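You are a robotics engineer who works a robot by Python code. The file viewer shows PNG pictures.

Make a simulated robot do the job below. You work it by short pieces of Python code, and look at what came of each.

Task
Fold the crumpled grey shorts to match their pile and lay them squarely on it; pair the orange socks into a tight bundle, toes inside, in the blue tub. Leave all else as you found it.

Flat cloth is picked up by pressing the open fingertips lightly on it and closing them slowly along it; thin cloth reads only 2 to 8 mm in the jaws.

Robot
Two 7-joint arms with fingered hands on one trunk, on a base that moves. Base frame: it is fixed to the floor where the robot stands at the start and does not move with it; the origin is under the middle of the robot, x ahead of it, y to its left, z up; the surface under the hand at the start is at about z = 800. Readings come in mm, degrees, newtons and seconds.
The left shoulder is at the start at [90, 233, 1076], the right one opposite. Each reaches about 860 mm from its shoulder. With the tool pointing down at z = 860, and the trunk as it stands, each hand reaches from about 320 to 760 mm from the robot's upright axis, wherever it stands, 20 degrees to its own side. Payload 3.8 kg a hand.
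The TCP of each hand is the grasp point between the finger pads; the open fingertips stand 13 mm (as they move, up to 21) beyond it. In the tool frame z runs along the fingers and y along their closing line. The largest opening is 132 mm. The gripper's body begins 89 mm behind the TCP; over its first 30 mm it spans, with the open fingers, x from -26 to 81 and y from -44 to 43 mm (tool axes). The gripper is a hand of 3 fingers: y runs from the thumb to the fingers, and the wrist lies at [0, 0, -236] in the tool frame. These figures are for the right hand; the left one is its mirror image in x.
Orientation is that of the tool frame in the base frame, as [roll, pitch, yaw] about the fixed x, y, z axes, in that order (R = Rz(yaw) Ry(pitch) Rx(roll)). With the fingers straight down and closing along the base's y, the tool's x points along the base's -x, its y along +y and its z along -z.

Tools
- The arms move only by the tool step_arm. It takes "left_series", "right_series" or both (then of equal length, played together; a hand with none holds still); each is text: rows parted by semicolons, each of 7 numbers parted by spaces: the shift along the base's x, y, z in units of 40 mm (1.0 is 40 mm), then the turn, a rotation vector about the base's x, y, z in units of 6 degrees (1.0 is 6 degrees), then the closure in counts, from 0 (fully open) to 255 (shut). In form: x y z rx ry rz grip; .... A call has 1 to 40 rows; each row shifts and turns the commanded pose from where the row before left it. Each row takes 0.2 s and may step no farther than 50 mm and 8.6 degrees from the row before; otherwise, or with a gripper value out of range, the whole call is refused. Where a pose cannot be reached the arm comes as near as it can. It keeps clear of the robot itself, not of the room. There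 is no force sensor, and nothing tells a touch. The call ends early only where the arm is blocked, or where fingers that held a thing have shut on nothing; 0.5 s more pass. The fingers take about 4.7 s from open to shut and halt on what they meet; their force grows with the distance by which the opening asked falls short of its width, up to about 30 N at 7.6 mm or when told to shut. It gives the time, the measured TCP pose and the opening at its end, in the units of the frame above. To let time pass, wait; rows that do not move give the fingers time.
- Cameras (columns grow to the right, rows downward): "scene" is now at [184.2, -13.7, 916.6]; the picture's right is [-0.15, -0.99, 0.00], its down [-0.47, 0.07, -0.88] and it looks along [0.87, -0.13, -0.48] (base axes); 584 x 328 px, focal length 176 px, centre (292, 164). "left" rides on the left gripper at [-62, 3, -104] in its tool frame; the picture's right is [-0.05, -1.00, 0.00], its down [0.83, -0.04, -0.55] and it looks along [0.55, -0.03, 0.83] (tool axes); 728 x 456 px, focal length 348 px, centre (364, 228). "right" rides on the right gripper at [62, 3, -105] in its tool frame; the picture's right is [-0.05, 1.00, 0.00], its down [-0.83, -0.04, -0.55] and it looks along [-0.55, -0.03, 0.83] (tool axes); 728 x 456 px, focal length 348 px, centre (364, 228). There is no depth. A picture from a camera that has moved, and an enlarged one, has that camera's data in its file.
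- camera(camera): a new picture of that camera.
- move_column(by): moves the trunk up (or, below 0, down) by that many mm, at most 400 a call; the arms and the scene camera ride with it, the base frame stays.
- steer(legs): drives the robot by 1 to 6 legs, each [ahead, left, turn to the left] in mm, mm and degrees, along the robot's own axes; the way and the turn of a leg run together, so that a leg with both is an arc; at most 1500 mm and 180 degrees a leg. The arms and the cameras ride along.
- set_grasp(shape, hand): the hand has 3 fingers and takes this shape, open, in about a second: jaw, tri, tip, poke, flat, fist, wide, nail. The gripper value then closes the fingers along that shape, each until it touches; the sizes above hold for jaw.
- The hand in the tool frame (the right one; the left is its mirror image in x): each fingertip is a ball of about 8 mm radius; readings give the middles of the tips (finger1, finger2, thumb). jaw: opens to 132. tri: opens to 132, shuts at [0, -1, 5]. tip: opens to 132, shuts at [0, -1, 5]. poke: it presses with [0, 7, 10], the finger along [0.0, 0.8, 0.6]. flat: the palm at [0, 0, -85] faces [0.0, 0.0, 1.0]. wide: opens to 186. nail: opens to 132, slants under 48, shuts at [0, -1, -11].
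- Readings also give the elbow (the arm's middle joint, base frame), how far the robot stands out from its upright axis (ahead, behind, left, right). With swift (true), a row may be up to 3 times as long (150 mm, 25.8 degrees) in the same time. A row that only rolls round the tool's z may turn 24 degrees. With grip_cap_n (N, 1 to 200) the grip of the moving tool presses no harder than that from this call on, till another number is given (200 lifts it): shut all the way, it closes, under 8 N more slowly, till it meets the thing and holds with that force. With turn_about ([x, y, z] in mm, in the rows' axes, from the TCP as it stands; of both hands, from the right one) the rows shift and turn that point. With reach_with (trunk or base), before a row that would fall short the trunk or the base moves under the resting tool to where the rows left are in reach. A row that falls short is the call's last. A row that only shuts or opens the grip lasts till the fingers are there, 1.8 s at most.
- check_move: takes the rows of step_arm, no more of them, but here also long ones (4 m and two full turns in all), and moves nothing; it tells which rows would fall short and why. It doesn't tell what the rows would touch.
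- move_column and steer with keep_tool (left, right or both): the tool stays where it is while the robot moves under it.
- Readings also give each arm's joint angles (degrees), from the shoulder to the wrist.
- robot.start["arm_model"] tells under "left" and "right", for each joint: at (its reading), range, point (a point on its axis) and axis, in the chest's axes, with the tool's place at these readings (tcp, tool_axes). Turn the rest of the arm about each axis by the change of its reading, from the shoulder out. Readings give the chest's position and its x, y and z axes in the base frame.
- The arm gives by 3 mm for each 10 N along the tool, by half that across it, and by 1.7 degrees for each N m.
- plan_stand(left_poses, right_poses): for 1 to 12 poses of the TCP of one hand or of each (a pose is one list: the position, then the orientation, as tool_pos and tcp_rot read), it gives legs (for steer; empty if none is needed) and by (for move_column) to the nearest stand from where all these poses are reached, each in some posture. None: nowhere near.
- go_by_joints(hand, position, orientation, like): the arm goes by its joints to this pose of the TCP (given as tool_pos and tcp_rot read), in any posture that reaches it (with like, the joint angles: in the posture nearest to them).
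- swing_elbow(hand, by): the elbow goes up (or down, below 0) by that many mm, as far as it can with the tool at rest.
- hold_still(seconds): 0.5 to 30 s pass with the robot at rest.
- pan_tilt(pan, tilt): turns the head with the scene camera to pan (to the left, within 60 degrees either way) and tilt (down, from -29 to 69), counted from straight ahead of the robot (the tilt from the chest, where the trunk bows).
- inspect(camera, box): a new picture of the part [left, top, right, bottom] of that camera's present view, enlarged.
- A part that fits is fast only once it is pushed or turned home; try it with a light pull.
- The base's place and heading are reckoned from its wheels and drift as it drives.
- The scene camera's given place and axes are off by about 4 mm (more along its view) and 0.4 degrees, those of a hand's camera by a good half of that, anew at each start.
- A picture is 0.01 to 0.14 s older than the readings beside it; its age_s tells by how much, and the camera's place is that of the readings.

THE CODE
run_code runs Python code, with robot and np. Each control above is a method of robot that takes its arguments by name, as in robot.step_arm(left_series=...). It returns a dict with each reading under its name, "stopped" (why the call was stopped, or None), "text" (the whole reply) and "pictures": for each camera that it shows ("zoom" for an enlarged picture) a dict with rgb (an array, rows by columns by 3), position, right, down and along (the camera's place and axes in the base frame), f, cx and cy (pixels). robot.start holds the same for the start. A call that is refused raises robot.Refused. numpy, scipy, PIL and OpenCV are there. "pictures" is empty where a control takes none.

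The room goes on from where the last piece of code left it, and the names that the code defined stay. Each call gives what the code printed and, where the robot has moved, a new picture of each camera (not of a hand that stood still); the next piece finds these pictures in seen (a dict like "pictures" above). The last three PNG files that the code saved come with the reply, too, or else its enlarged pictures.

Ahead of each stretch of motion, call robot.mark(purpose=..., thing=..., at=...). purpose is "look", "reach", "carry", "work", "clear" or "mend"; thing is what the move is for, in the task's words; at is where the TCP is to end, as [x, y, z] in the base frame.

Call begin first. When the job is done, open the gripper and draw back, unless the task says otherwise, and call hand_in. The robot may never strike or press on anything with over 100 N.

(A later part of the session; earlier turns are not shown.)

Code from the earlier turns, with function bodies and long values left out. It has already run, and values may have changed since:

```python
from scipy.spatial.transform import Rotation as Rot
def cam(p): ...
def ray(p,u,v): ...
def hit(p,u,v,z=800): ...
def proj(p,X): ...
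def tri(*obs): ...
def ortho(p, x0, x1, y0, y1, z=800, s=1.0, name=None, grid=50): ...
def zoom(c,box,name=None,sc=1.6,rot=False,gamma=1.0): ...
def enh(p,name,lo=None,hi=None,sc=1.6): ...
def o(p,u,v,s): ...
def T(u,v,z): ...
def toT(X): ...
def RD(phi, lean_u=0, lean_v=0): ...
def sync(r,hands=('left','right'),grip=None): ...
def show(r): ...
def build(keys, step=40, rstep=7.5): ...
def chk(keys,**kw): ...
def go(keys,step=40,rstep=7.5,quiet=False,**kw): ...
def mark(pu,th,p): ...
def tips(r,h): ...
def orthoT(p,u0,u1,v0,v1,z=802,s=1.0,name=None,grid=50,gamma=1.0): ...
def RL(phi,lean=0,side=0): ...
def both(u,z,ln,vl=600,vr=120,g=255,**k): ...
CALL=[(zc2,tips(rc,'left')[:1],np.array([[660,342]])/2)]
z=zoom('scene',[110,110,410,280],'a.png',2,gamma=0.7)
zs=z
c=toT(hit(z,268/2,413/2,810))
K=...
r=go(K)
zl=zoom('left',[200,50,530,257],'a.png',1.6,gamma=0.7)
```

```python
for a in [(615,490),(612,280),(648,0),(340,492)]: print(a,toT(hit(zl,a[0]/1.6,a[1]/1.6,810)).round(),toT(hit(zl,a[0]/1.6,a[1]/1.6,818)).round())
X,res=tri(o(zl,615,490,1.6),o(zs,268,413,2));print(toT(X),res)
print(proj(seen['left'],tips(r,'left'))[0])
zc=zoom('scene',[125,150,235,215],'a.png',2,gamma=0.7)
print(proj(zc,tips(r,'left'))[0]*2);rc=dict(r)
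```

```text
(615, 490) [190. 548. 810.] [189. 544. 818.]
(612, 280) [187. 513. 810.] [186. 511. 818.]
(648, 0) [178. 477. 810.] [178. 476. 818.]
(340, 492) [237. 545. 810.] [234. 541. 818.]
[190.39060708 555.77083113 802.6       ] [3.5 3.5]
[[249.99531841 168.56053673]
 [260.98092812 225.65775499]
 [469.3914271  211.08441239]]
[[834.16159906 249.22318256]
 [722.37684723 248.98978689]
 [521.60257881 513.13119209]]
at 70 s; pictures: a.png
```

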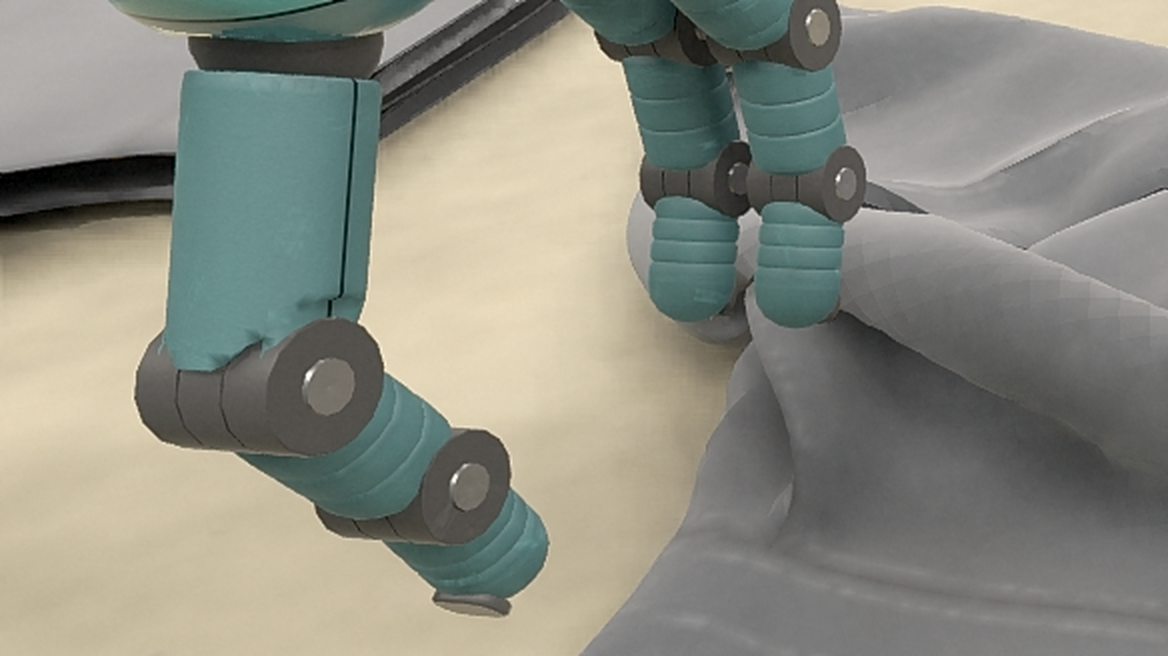

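```python
CALL+=[(zc,tips(rc,'left'),np.array([[797,285],[692,280],[495,545]])/2)]
mark('reach','grey shorts',T(199,522,812))
r=go([dict(left=(T(197,523,838),RL(84,5),140),step=25),dict(left=(T(199,522,816),None,140),n=3)])
r=go([dict(left=(T(199,522,812),RL(84,8),255),n=10,ramp=True),dict(left=(None,None,255),n=1)])
z=zoom('scene',[140,170,260,240],'a.png',2,gamma=0.7)
```

```text
t 71.3 stopped None base [63.6, 390.2, -8.4] chest [48.9, 393.1, 1181.7]
left T [198.4 521.  818.7] err [-0.8 -0.9  2.7] 0.3 w 59.5 tips [[-12.0, 38.8, 4.7], [11.9, 37.9, 5.6], [0.4, -39.6, 4.2]] q [76.0, 49.5, -79.0, 90.1, -102.8, 72.0, -127.3]
right T [159.1 203.6 814.9] err [ 0.3  1.6 -1.1] 0.7 w 5.6 tips [[11.6, 6.1, 2.3], [-11.8, 6.0, 2.5], [-0.7, -1.8, 0.5]] q [71.6, 51.1, -76.3, 101.9, 69.3, -71.2, 46.1]
t 73.7 stopped None base [63.6, 390.2, -8.4] chest [49.0, 393.0, 1181.6]
left T [198.6 521.  815. ] err [-0.6 -1.   3. ] 0.2 w 10.2 tips [[-12.0, 7.2, 2.8], [11.6, 6.7, 2.5], [-0.7, -5.0, -0.1]] q [75.1, 50.7, -79.4, 93.3, -106.8, 69.7, -124.4]
right T [158.9 203.7 814.5] err [ 0.1  1.7 -1.5] 0.7 w 5.6 tips [[11.6, 6.1, 2.3], [-11.8, 6.0, 2.5], [-0.7, -1.8, 0.5]] q [71.6, 51.0, -76.3, 101.9, 69.3, -71.2, 46.1]
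at 74 s; pictures: scene, left, a.png
```

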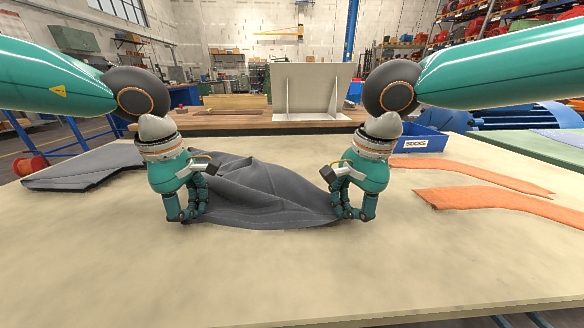

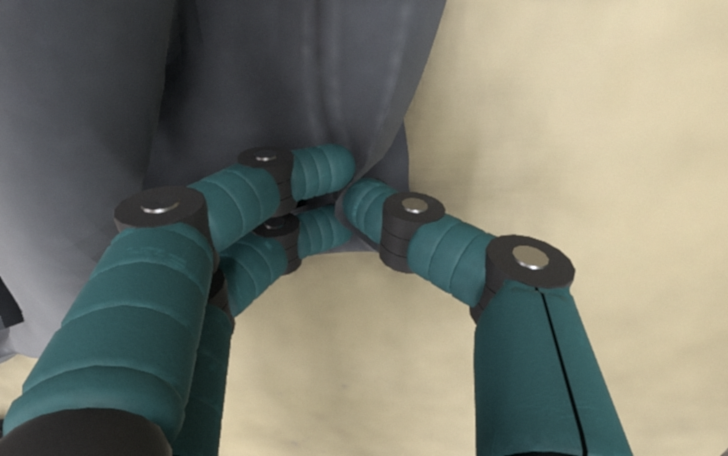

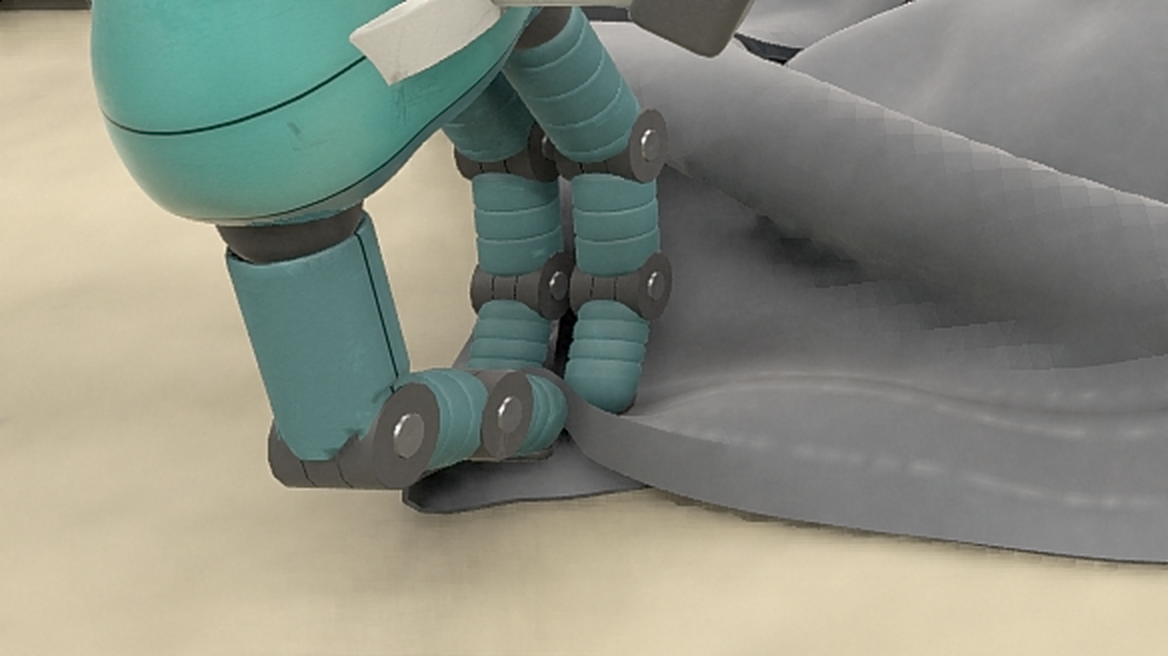

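```python
mark('mend','grey shorts',T(205,540,860))
K=[dict(left=(T(199,522,817),None,200),n=3),dict(left=(T(192,522,822),None,170),n=2),dict(left=(T(185,526,860),RL(105,3),170)),dict(left=(T(200,538,865),RL(175,-3),170))]
r=go(K,rstep=8.4)
z=zoom('scene',[140,170,260,240],'a.png',2,gamma=0.7)
zl=zoom('left',[200,50,530,257],'b.png',1.6,gamma=0.7)
```

```text
t 77.7 stopped None base [63.6, 390.2, -8.4] chest [49.2, 393.0, 1181.6]
left T [198.8 537.5 866.5] err [-1.3 -0.4  1.5] 0.1 w 43.4 tips [[-11.9, 29.3, 6.2], [12.2, 28.7, 4.6], [0.8, -30.6, 4.7]] q [75.6, 52.6, -70.5, 88.4, -95.1, 80.2, -43.7]
right T [159.  203.5 814.6] err [ 0.2  1.5 -1.4] 0.7 w 5.6 tips [[11.6, 6.1, 2.3], [-11.8, 6.0, 2.5], [-0.7, -1.8, 0.5]] q [71.6, 51.1, -76.3, 102.0, 69.3, -71.2, 46.1]
at 78 s; pictures: scene, left, a.png, b.png
```

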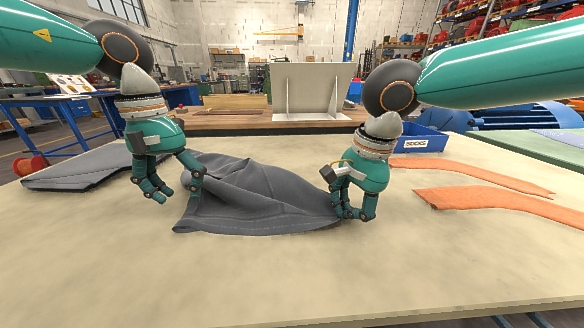

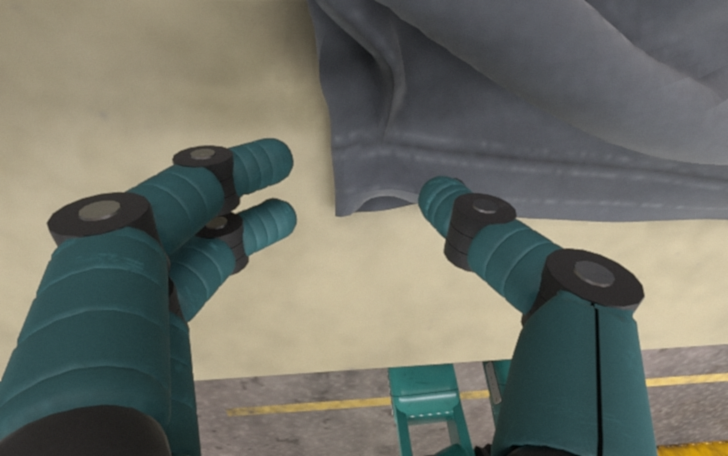

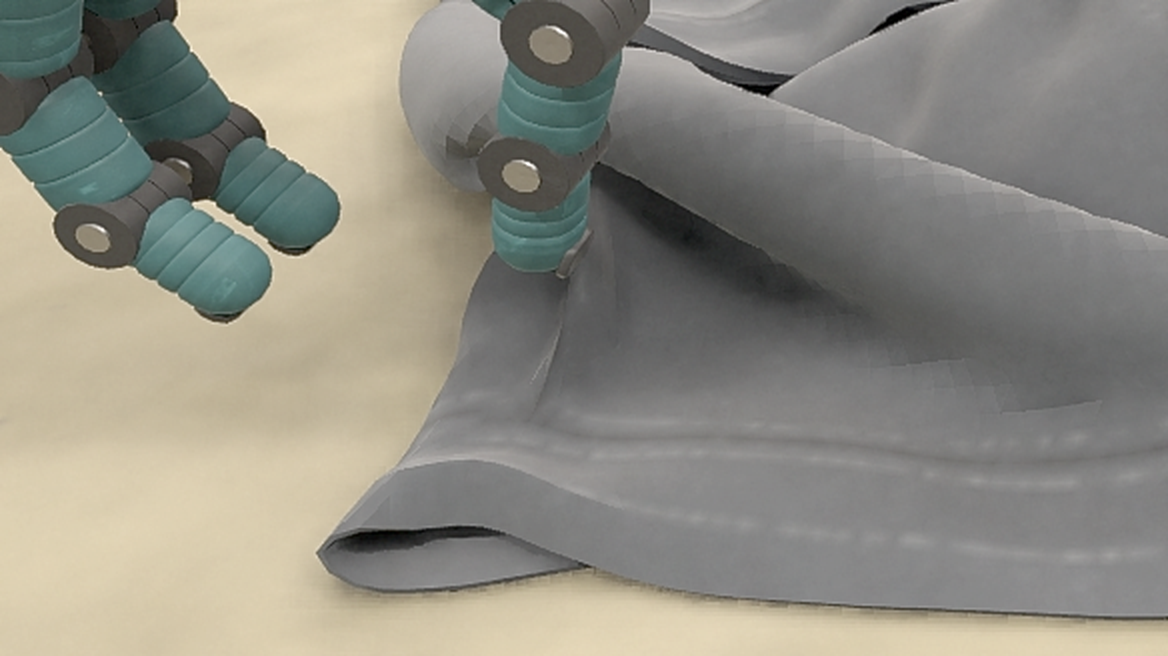

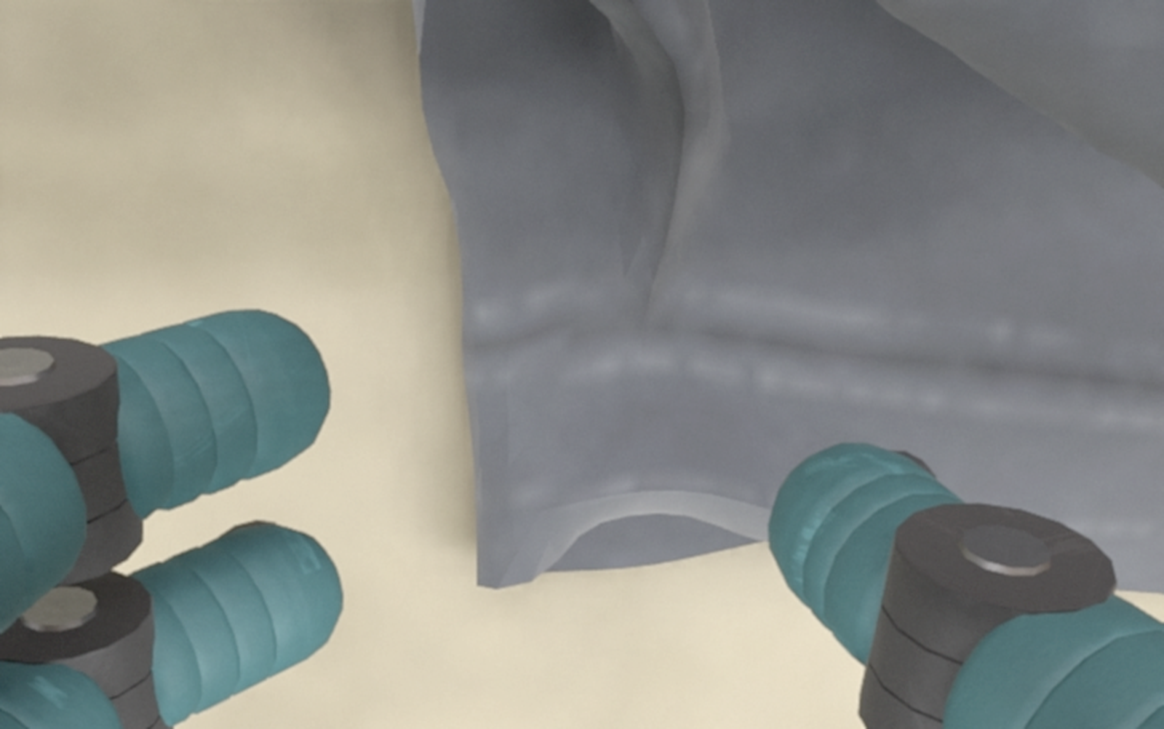

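```python
def lhit(p,u,v,z,h='left'):
    # hand camera point, corrected by the offset seen on the fingertips
    off={'left':(2.2,2.5),'right':(3.5,1.0)}[h]
    q=dict(p);q['position']=np.array(p['position'])+np.array(p['right'])*off[0]+np.array(p['down'])*off[1]
    return toT(hit(q,u,v,z))
for a in [(480,585),(465,350),(420,70)]: print(a,lhit(zl,a[0]/1.6,a[1]/1.6,812).round())
c=lhit(zl,480/1.6,585/1.6,812);c2=lhit(zl,465/1.6,350/1.6,812)
d=(c2-c)[:2];d/=np.linalg.norm(d);n=np.array([-d[1],d[0]]);phi=90+np.degrees(np.arctan2(n[1],n[0]));print(c,d,n,phi)
th=c[:2]+d*22-n*24
p0=th+n*31;p1=th+n*8
mark('mend','grey shorts',T(*p1,813))
r=go([dict(left=(T(*p0,835),RL(phi,0),170),step=25),dict(left=(T(*p0,816.5),None,170),n=3)])
r=go([dict(left=(T(*p1,813),RL(phi,0),255),n=9,ramp=True),dict(left=(None,None,255),n=1)])
z=zoom('scene',[140,180,260,250],'a.png',2,gamma=0.7)
zl=zoom('left',[200,100,530,307],'b.png',1.6,gamma=0.7)
```

```text
(480, 585) [159. 548. 812.]
(465, 350) [197. 547. 812.]
(420, 70) [232. 549. 812.]
[158.62771203 547.91629086 812.        ] [ 0.99973717 -0.02292561] [0.02292561 0.99973717] 178.68634431219832
t 79.0 stopped None base [63.6, 390.2, -8.4] chest [49.2, 393.1, 1181.6]
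left T [179.1 554.2 818.2] err [-1.7 -0.   1.7] 0.2 w 43.2 tips [[-11.9, 29.3, 6.2], [12.2, 28.7, 4.6], [0.8, -30.6, 4.7]] q [71.4, 52.8, -73.4, 90.8, -100.6, 77.3, -37.6]
right T [159.  203.6 814.6] err [ 0.2  1.6 -1.4] 0.7 w 5.6 tips [[11.6, 6.1, 2.3], [-11.8, 6.0, 2.5], [-0.7, -1.8, 0.5]] q [71.6, 51.1, -76.3, 102.0, 69.3, -71.2, 46.1]
t 81.5 stopped None base [63.6, 390.2, -8.4] chest [48.7, 393.1, 1181.7]
left T [179.5 531.1 818. ] err [-0.8 -0.2  5. ] 0.3 w 0.0 tips [[-11.9, 10.5, 6.2], [11.4, 6.7, 7.1], [-0.1, -7.9, 4.4]] q [72.3, 49.8, -73.6, 90.1, -101.3, 78.0, -35.2]
right T [158.5 203.7 814.1] err [-0.3  1.7 -1.9] 0.7 w 5.6 tips [[11.6, 6.1, 2.3], [-11.8, 6.0, 2.5], [-0.7, -1.8, 0.5]] q [71.6, 51.0, -76.4, 101.9, 69.3, -71.2, 46.1]
at 82 s; pictures: scene, left, a.png, b.png
```

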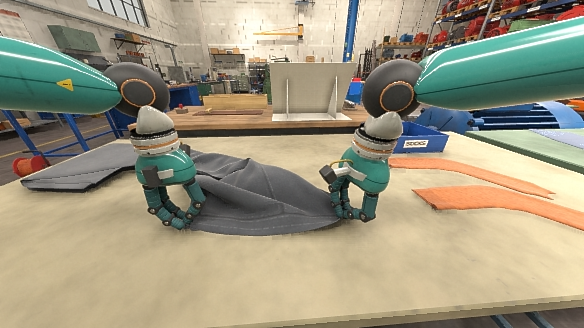

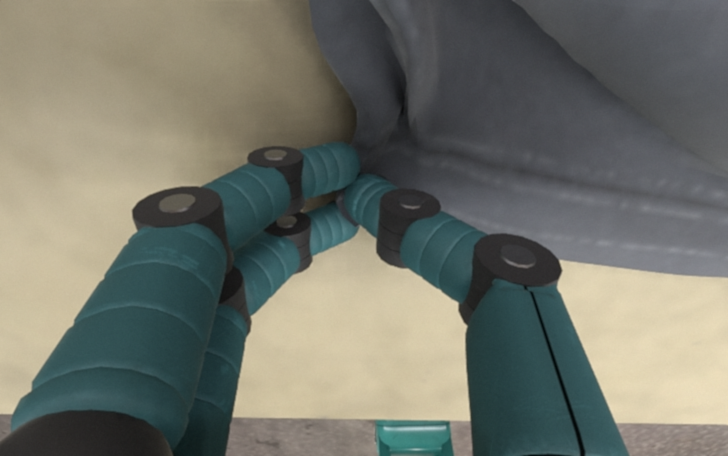

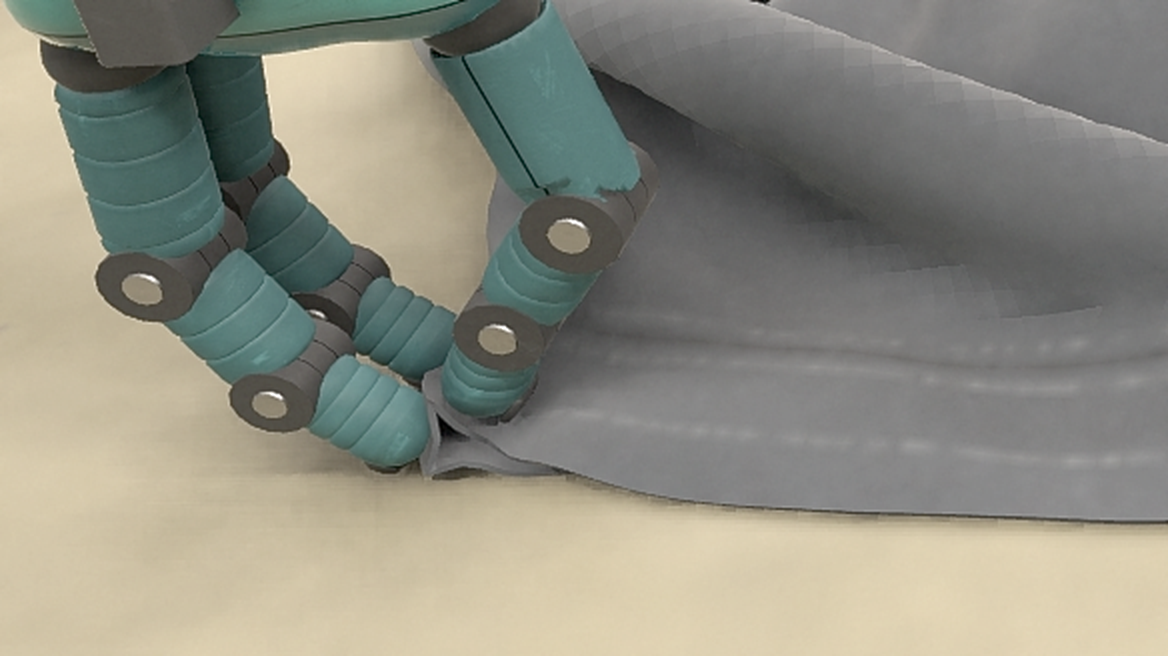

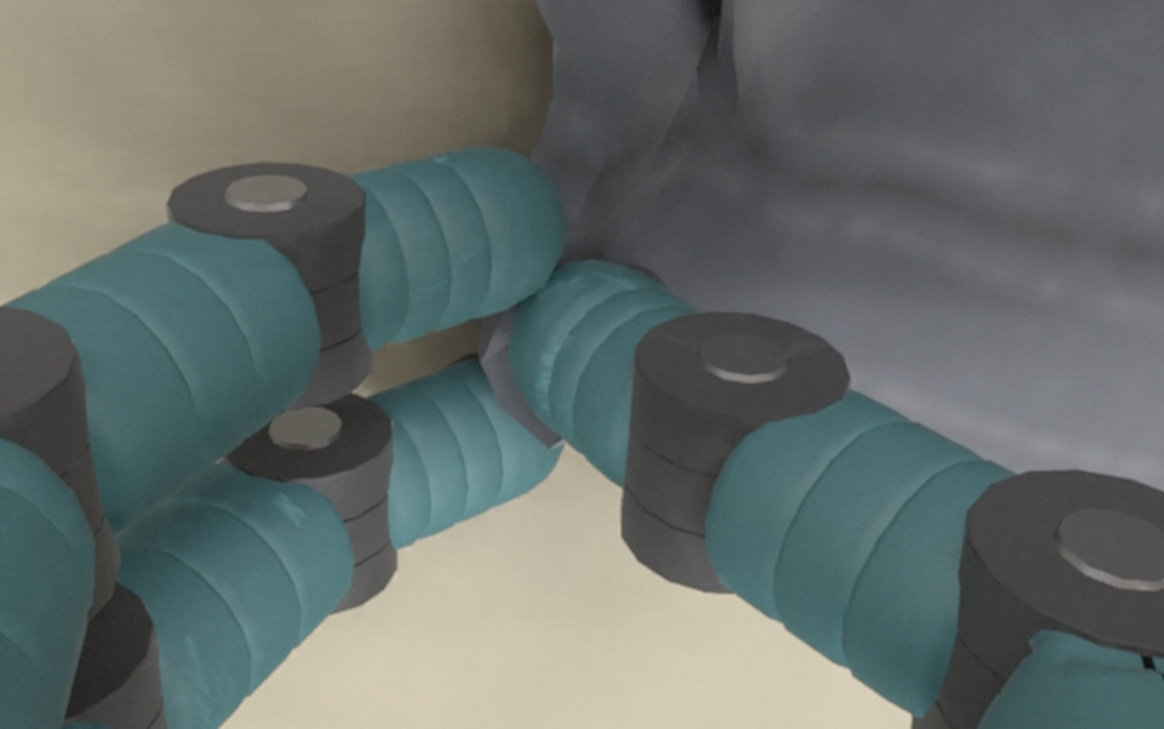

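```python
r=go([dict(left=(T(*p1,818),None,255),n=3),dict(left=(None,None,255),n=2)])
r=go([dict(left=(T(*p1,850),None,255),right=(T(159,204,845),None,255),step=10)])
z=zoom('scene',[140,170,260,240],'a.png',2,gamma=0.7)
```

```text
t 83.0 stopped None base [63.6, 390.2, -8.4] chest [49.2, 393.1, 1181.6]
left T [179.4 531.1 819.8] err [-0.9 -0.2  1.8] 0.2 w 0.0 tips [[-11.8, 6.6, 5.4], [12.2, 5.5, 4.8], [0.4, -4.6, 3.6]] q [72.5, 50.0, -73.6, 90.4, -101.1, 78.1, -35.1]
right T [159.  203.5 815. ] err [ 0.2  1.5 -1. ] 0.7 w 5.6 tips [[11.6, 6.1, 2.3], [-11.8, 6.0, 2.5], [-0.7, -1.8, 0.5]] q [71.7, 51.1, -76.3, 102.0, 69.3, -71.2, 46.1]
t 84.2 stopped None base [63.6, 390.2, -8.4] chest [49.1, 393.1, 1181.8]
left T [179.1 530.7 851.6] err [-1.2 -0.5  1.6] 0.2 w 0.0 tips [[-11.8, 6.6, 5.4], [12.2, 5.5, 4.8], [0.4, -4.6, 3.6]] q [74.7, 51.7, -72.1, 92.6, -98.8, 80.9, -34.5]
right T [158.9 205.6 843.6] err [ 0.1  1.6 -1.4] 0.7 w 5.6 tips [[11.6, 6.1, 2.3], [-11.8, 6.0, 2.5], [-0.7, -1.8, 0.5]] q [74.6, 52.6, -75.8, 104.1, 72.3, -73.1, 46.8]
at 84 s; pictures: scene, right, left, a.png
```

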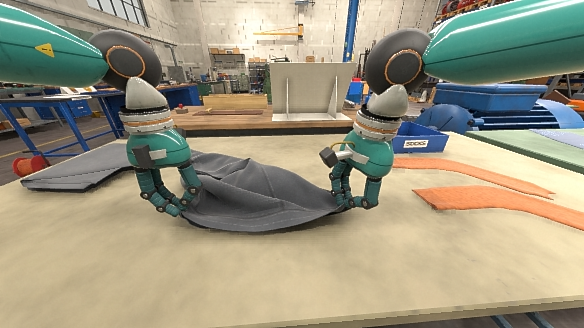

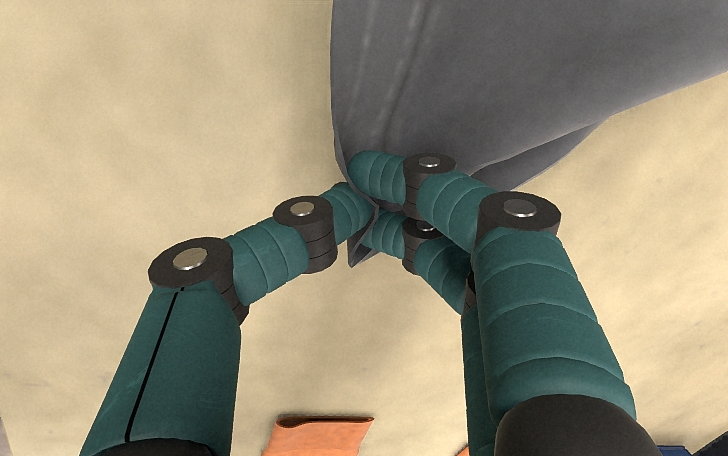

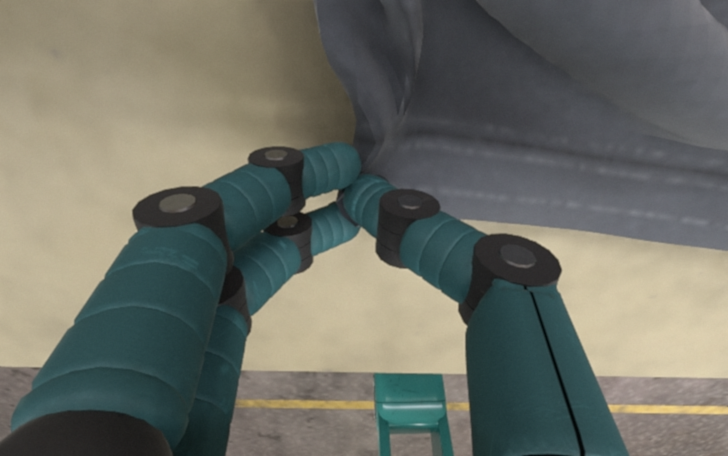

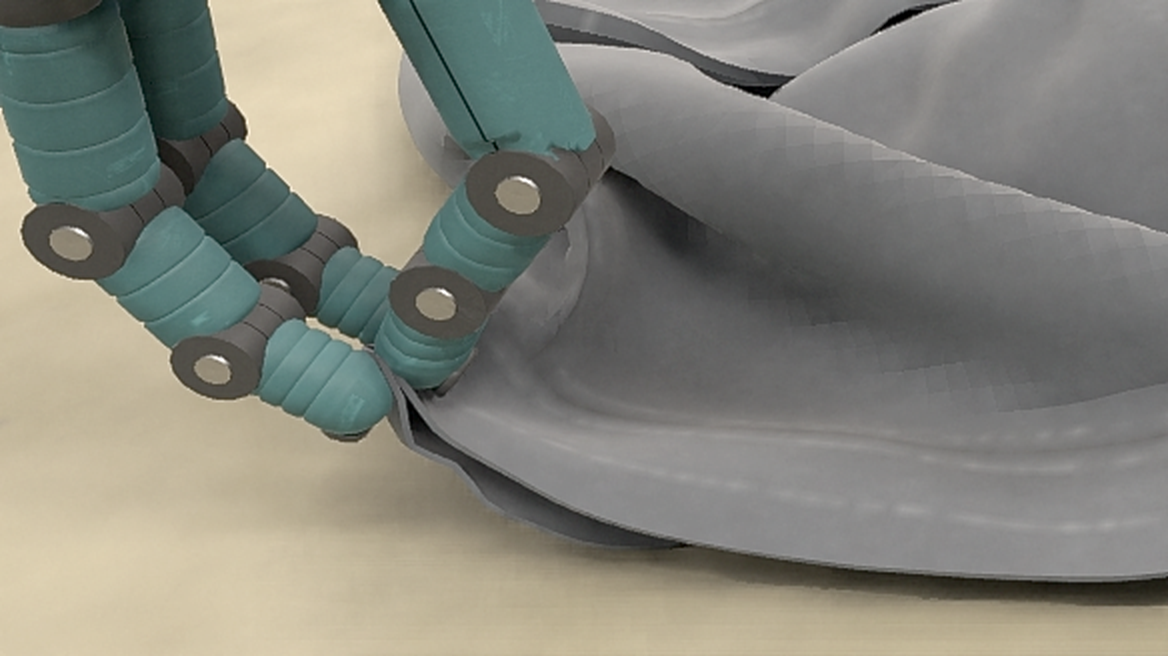

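```python
def pair(uc,vc,z,th,ln,half=166,pl=180,pr=105,g=255,**k):
    # th: turn of the waistband about the vertical (0 = along v)
    b=np.array([-np.sin(np.radians(th)),np.cos(np.radians(th))])
    return dict(left=(T(uc+b[0]*half,vc+b[1]*half,z+3),RD(pl+th,ln),g),right=(T(uc-b[0]*half,vc-b[1]*half,z-3),RD(pr+th,ln),g),**k)
K=[pair(190,368,950,0,8,step=22),pair(260,375,1150,0,22,step=28),pair(280,375,1360,0,45,step=28)]
chk(K)
mark('work','grey shorts',T(280,541,1363))
r=go(K)
z=zoom('scene',[120,0,460,200],'a.png',2,gamma=0.7)
```

```text
21 rows: every row is in reach
left fingertips at the last pose, as now bent (base frame): [[681.0, 500.0, 1369.0], [664.0, 501.0, 1352.0], [670.0, 490.0, 1362.0]]
right fingertips at the last pose, as now bent (base frame): [[628.0, 181.0, 1355.0], [630.0, 157.0, 1359.0], [622.0, 168.0, 1354.0]]
t 88.9 stopped None base [63.5, 390.2, -8.4] chest [49.3, 393.0, 1181.6]
left T [ 279.5  539.9 1363.2] err [-0.6 -1.1  0.2] 0.3 w 0.0 tips [[-12.3, -0.4, 2.0], [12.2, 5.5, 4.8], [0.0, -0.9, 1.3]] q [116.8, 59.4, -56.3, 81.0, -103.1, 95.3, -44.0]
right T [ 280.4  209.7 1354.8] err [ 0.5  0.6 -2.2] 0.8 w 5.3 tips [[12.1, 5.4, 2.1], [-11.5, 4.8, 3.3], [-0.7, -1.8, 0.5]] q [119.0, 53.9, -59.6, 81.1, 75.6, -93.7, 36.4]
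at 89 s; pictures: scene, right, left, a.png
```

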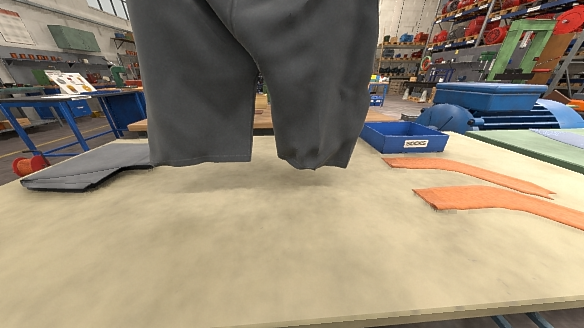

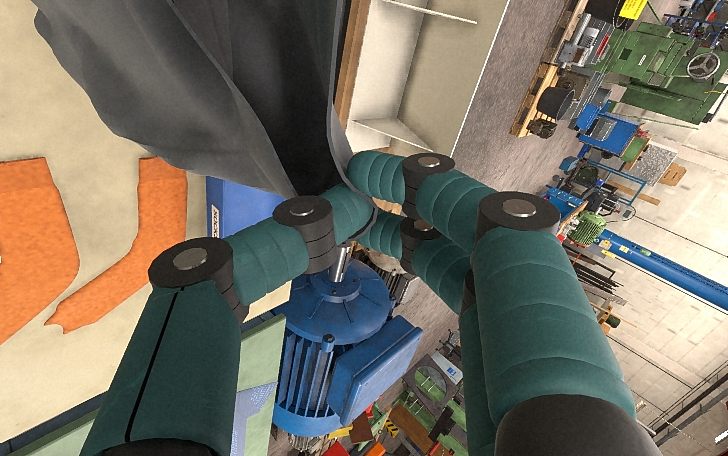

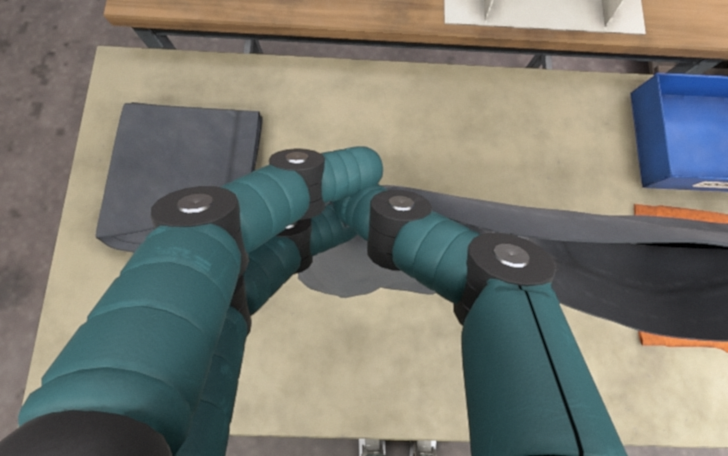

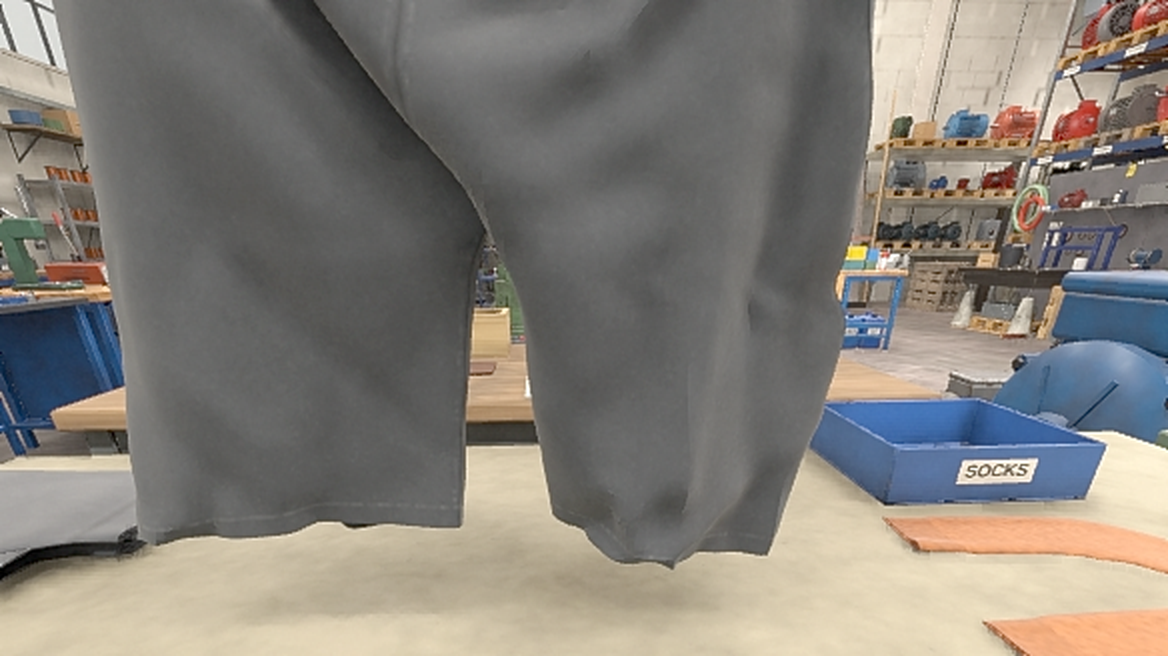

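```python
V6=dict(seen);zhang=z
zp=zoom('left',[60,80,330,270],'a.png',1.6,gamma=0.7)
orthoT(zp,200,680,620,1100,z=820,s=2.0,name='b.png',gamma=0.7,grid=50)
orthoT(V6['left'],-150,850,-200,1150,z=802,s=0.9,name='c.png',gamma=0.8,grid=100)
def pose(p,R): return [float(a) for a in p]+[float(a) for a in R.as_euler('xyz',degrees=True)]
for u in (600,640,670,700):
    for ph in (90,):
        print(u,robot.plan_stand(right_poses=[pose(T(u,323,812),RD(ph))],left_poses=[pose(T(375,680,815),RD(110))])['text'].replace('\n',' '))
```

```text
600 legs: [[225.0, 150.0, 0.0], [0.0, 0.0, 30.0]] by: 0.0
640 legs: None by: None
670 legs: None by: None
700 legs: None by: None
at 94 s; pictures: scene, a.png, b.png, c.png
```

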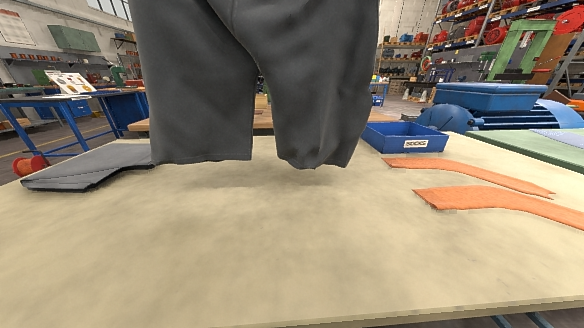

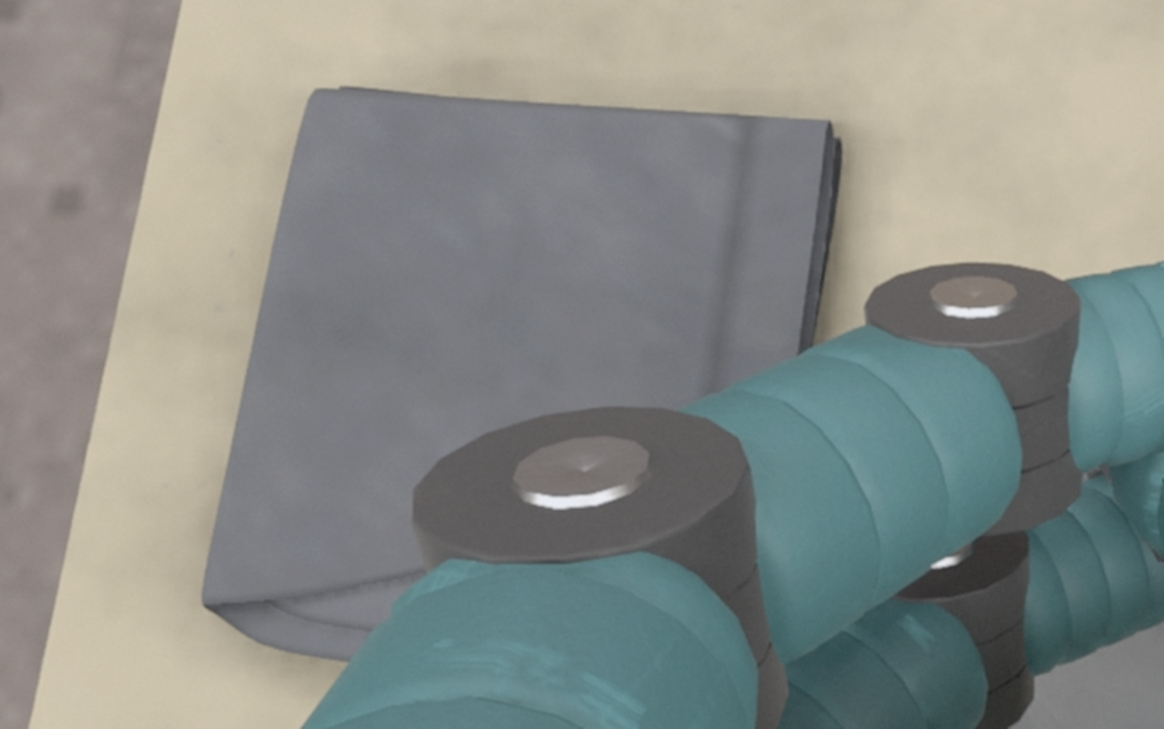

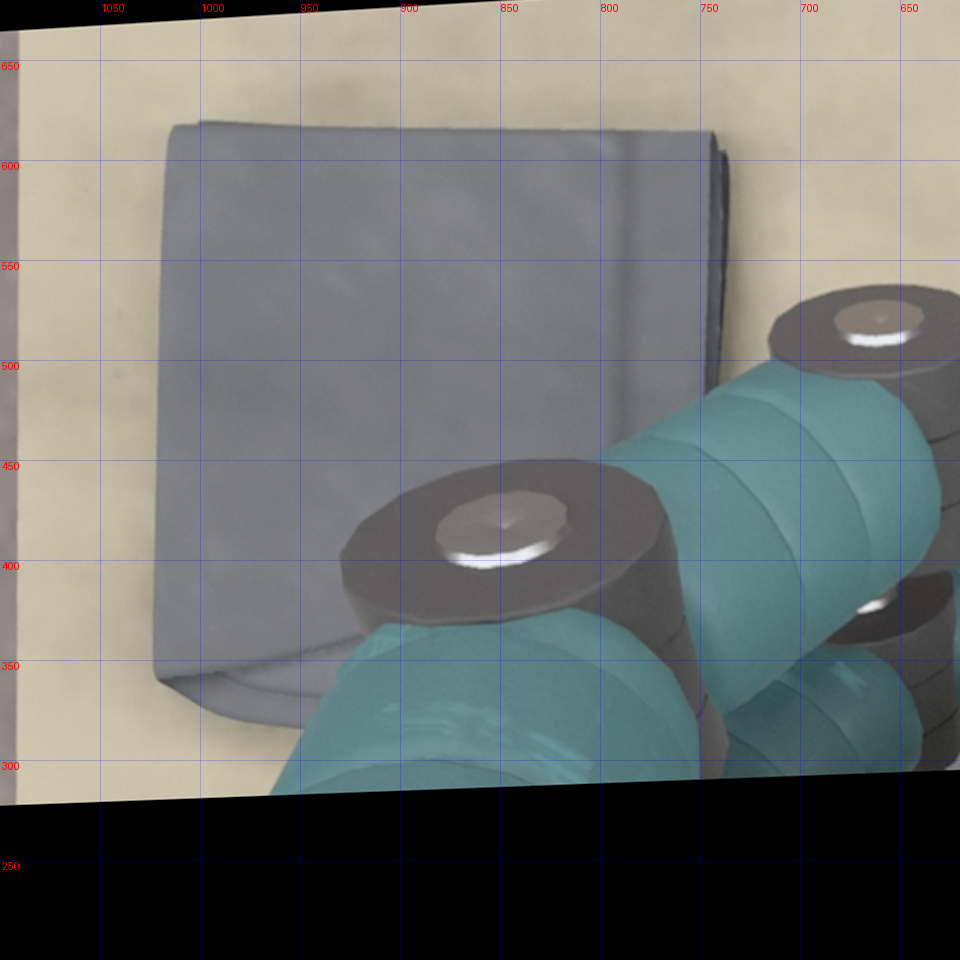

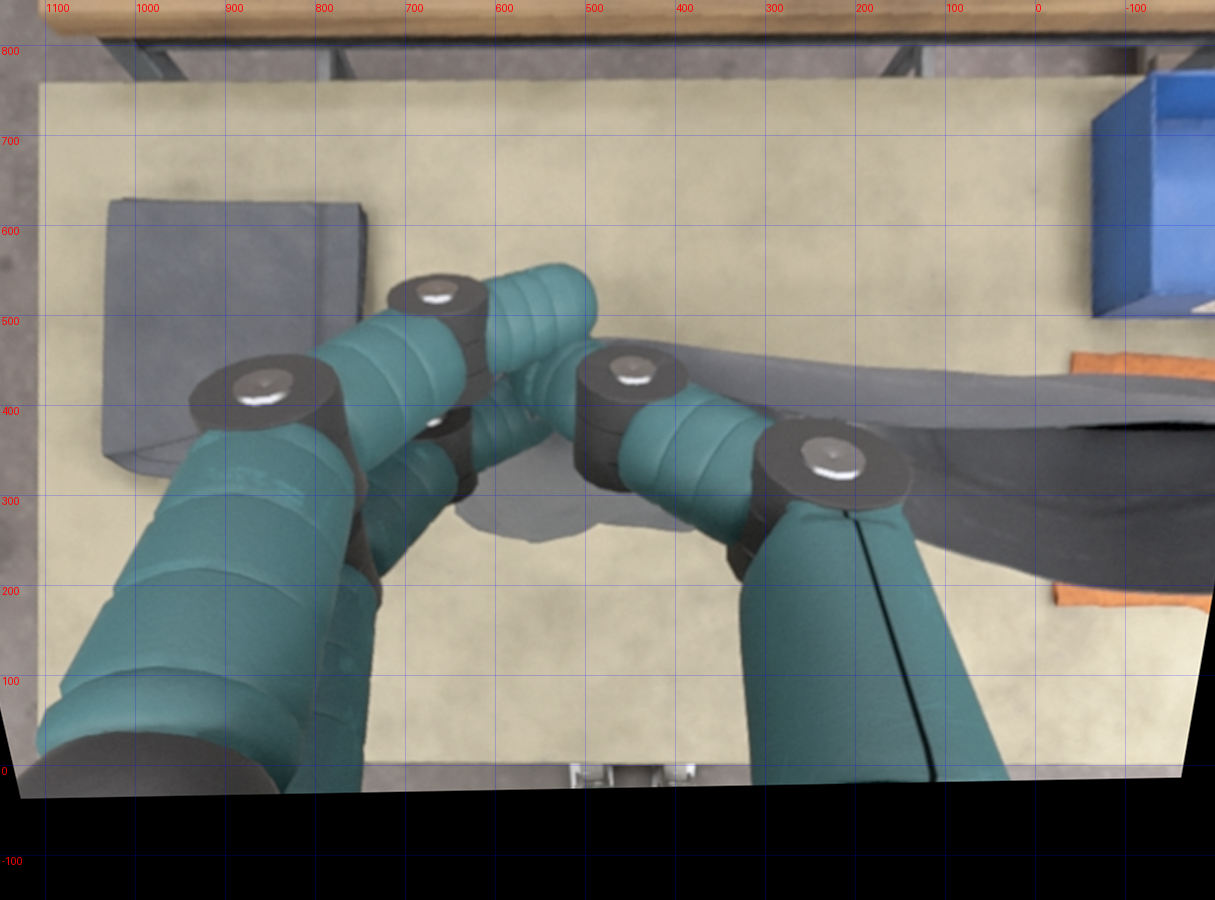

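```python
for u in (500,560,600,640,670,700):
    print(u,robot.plan_stand(right_poses=[pose(T(u,200,812),RD(90))])['text'].replace('\n',' '))
AM=robot.start['arm_model']
def fk(h,q):
    m=AM[h];R=Rot.identity();t=np.zeros(3);pts=[]
    for i in range(7):
        ax=np.array(m['axis'][i]);p=np.array(m['point'][i]);pts.append(R.apply(p)+t)
        Ri=Rot.from_rotvec(ax*np.radians(q[i]-m['at'][i]))
        t=R.apply(p-Ri.apply(p))+t;R=R*Ri
    return R.apply(m['tcp'])+t,R*Rot.from_matrix(np.array(m['tool_axes']).T),np.array(pts)
def chestR(r): return Rot.from_matrix(np.array(r['chest axes']).T)
for h in('left','right'):
    p,R,pts=fk(h,r[h+'_joint angles'])
    print(chestR(r).apply(p)+r['chest position'],r[h+'_tool_pos'],(chestR(r)*R).as_euler('xyz',degrees=True),r[h+'_tcp_rot'])
    print([toT(chestR(r).apply(a)+r['chest position']).round() for a in pts])
    print(np.linalg.norm(pts[3]-pts[1]),np.linalg.norm(pts[5]-pts[3]))
print(toT(np.array([63.5,390.2,0])))
```

```text
500 legs: [[150.0, 0.0, 0.0], [0.0, 0.0, 30.0]] by: -100.0
560 legs: [[150.0, 0.0, 0.0], [0.0, 0.0, 60.0]] by: -100.0
600 legs: [[150.0, -75.0, 0.0], [0.0, 0.0, 60.0]] by: -100.0
640 legs: [[150.0, -75.0, 0.0], [0.0, 0.0, 60.0]] by: -100.0
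670 legs: [[150.0, -75.0, 0.0], [0.0, 0.0, 60.0]] by: -100.0
700 legs: None by: None
[ 668.96588659  495.34288889 1362.93185057] [668.8, 495.1, 1363.2] [-179.84872711   44.73695779  171.74811933] [-179.9, 44.8, 171.8]
[array([-299.,  525., 1179.]), array([-276.,  585., 1205.]), array([-206.,  638., 1246.]), array([ -32.,  735., 1356.]), array([  28.,  686., 1419.]), array([ 113.,  541., 1531.]), array([ 152.,  541., 1492.])]
323.73883332446604 299.1151758447946
[ 623.32310565  168.17820909 1354.5165987 ] [623.2, 168.1, 1354.8] [135.23364624  10.78375105  92.6717182 ] [135.2, 10.8, 92.7]
[array([-301.,  177., 1179.]), array([-279.,  117., 1205.]), array([-205.,   73., 1249.]), array([ -25.,   -6., 1362.]), array([  33.,   51., 1420.]), array([ 111.,  210., 1519.]), array([ 151.,  210., 1481.])]
323.7593933109448 299.04355767091533
[-304.96063428  350.72967018    0.        ]
at 94 s; pictures: scene
```

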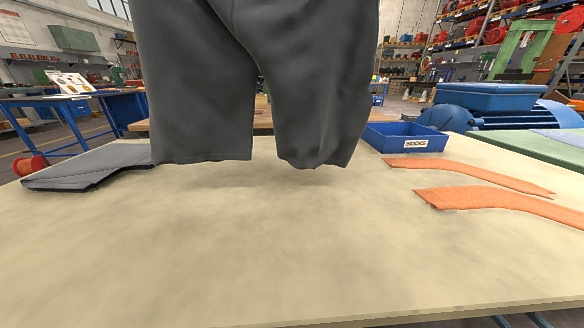

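```python
C=425
K1=[pair(120,410,1350,0,30,step=28),pair(0,C,1335,0,15,step=22),pair(-25,C,1325,0,12,step=10),pair(-25,C,1190,0,8,step=24)]
K2=[pair(100,C,1120,0,12,step=26),pair(250,C,980,0,22,step=26),pair(370,C,870,0,35,step=24)]
chk(K1+K2)
mark('work','grey shorts',T(370,C+166,873))
r=go(K1)
```

```text
Traceback (most recent call last):
  File "code37", line 5, in <module>
    chk(K1+K2)
    ~~~^^^^^^^
  File "code9", line 43, in chk
    r=robot.check_move(**{h+'_series':'; '.join(v) for h,v in rows.items()});print(len(list(rows.values())[0]),'rows:',r['text']);return r
Refused: the rows must be a list of 1 to 40 entries
at 94 s; pictures: none, as the robot has not moved
```

```python
rr=chk(K1)
if 'every row is in reach' in rr['text']:
    mark('work','grey shorts',T(-25,C+166,1193))
    r=go(K1)
    chk(K2)
```

```text
21 rows: every row is in reach
left fingertips at the last pose, as now bent (base frame): [[385.0, 585.0, 1193.0], [363.0, 594.0, 1187.0], [373.0, 586.0, 1193.0]]
right fingertips at the last pose, as now bent (base frame): [[332.0, 273.0, 1182.0], [335.0, 249.0, 1183.0], [326.0, 260.0, 1184.0]]
t 98.9 stopped None base [63.6, 390.2, -8.4] chest [48.4, 393.4, 1182.6]
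left T [ -25.3  589.5 1193.3] err [-0.5 -1.4  0.3] 0.5 w 0.0 tips [[-12.3, -0.4, 2.0], [12.2, 5.5, 4.8], [0.0, -0.9, 1.3]] q [124.9, 93.0, -72.5, 131.4, -53.6, 97.4, -20.5]
right T [ -24.5  260.  1184.5] err [ 0.7  1.  -2.5] 1.3 w 3.8 tips [[12.2, 5.4, 3.7], [-11.5, 4.8, 3.3], [-0.7, -1.8, 0.5]] q [129.2, 63.3, -72.6, 126.2, 123.8, -89.6, 77.0]
21 rows: every row is in reach
left fingertips at the last pose, as now bent (base frame): [[776.0, 530.0, 879.0], [759.0, 538.0, 863.0], [765.0, 531.0, 873.0]]
right fingertips at the last pose, as now bent (base frame): [[725.0, 218.0, 863.0], [727.0, 194.0, 867.0], [718.0, 205.0, 864.0]]
at 99 s; pictures: scene, right, left
```

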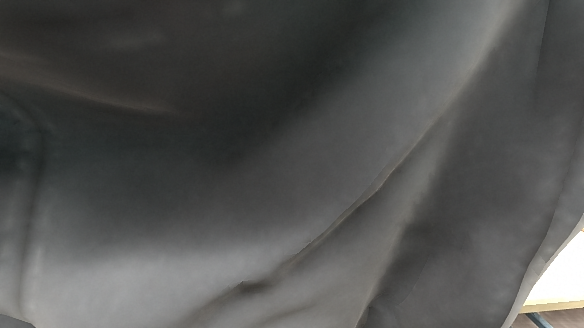

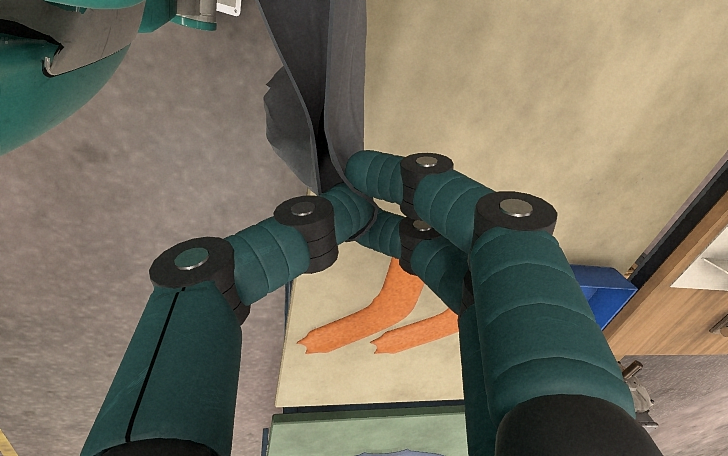

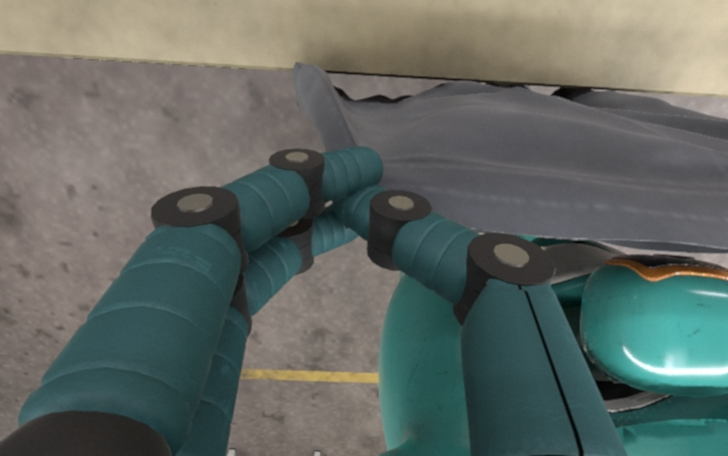

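```python
mark('work','grey shorts',T(370,C+166,873))
r=go(K2)
z=zoom('scene',[40,110,480,328],'a.png',2,gamma=0.7)
```

```text
t 103.8 stopped None base [63.6, 390.2, -8.4] chest [49.5, 393.2, 1181.6]
left T [369.1 590.6 873.8] err [-1.  -0.3  0.8] 0.2 w 0.0 tips [[-12.3, -0.4, 2.0], [12.2, 5.5, 4.8], [0.5, 0.7, 0.9]] q [85.7, 52.2, -93.1, 76.0, -116.4, 43.8, -30.0]
right T [370.6 260.3 864.7] err [ 0.8  1.2 -2.3] 1.0 w 3.8 tips [[12.2, 5.4, 3.7], [-11.5, 4.8, 3.3], [-0.7, -1.8, 0.5]] q [91.6, 31.9, -97.5, 67.5, 60.6, -48.6, 58.3]
at 104 s; pictures: scene, right, left, a.png
```

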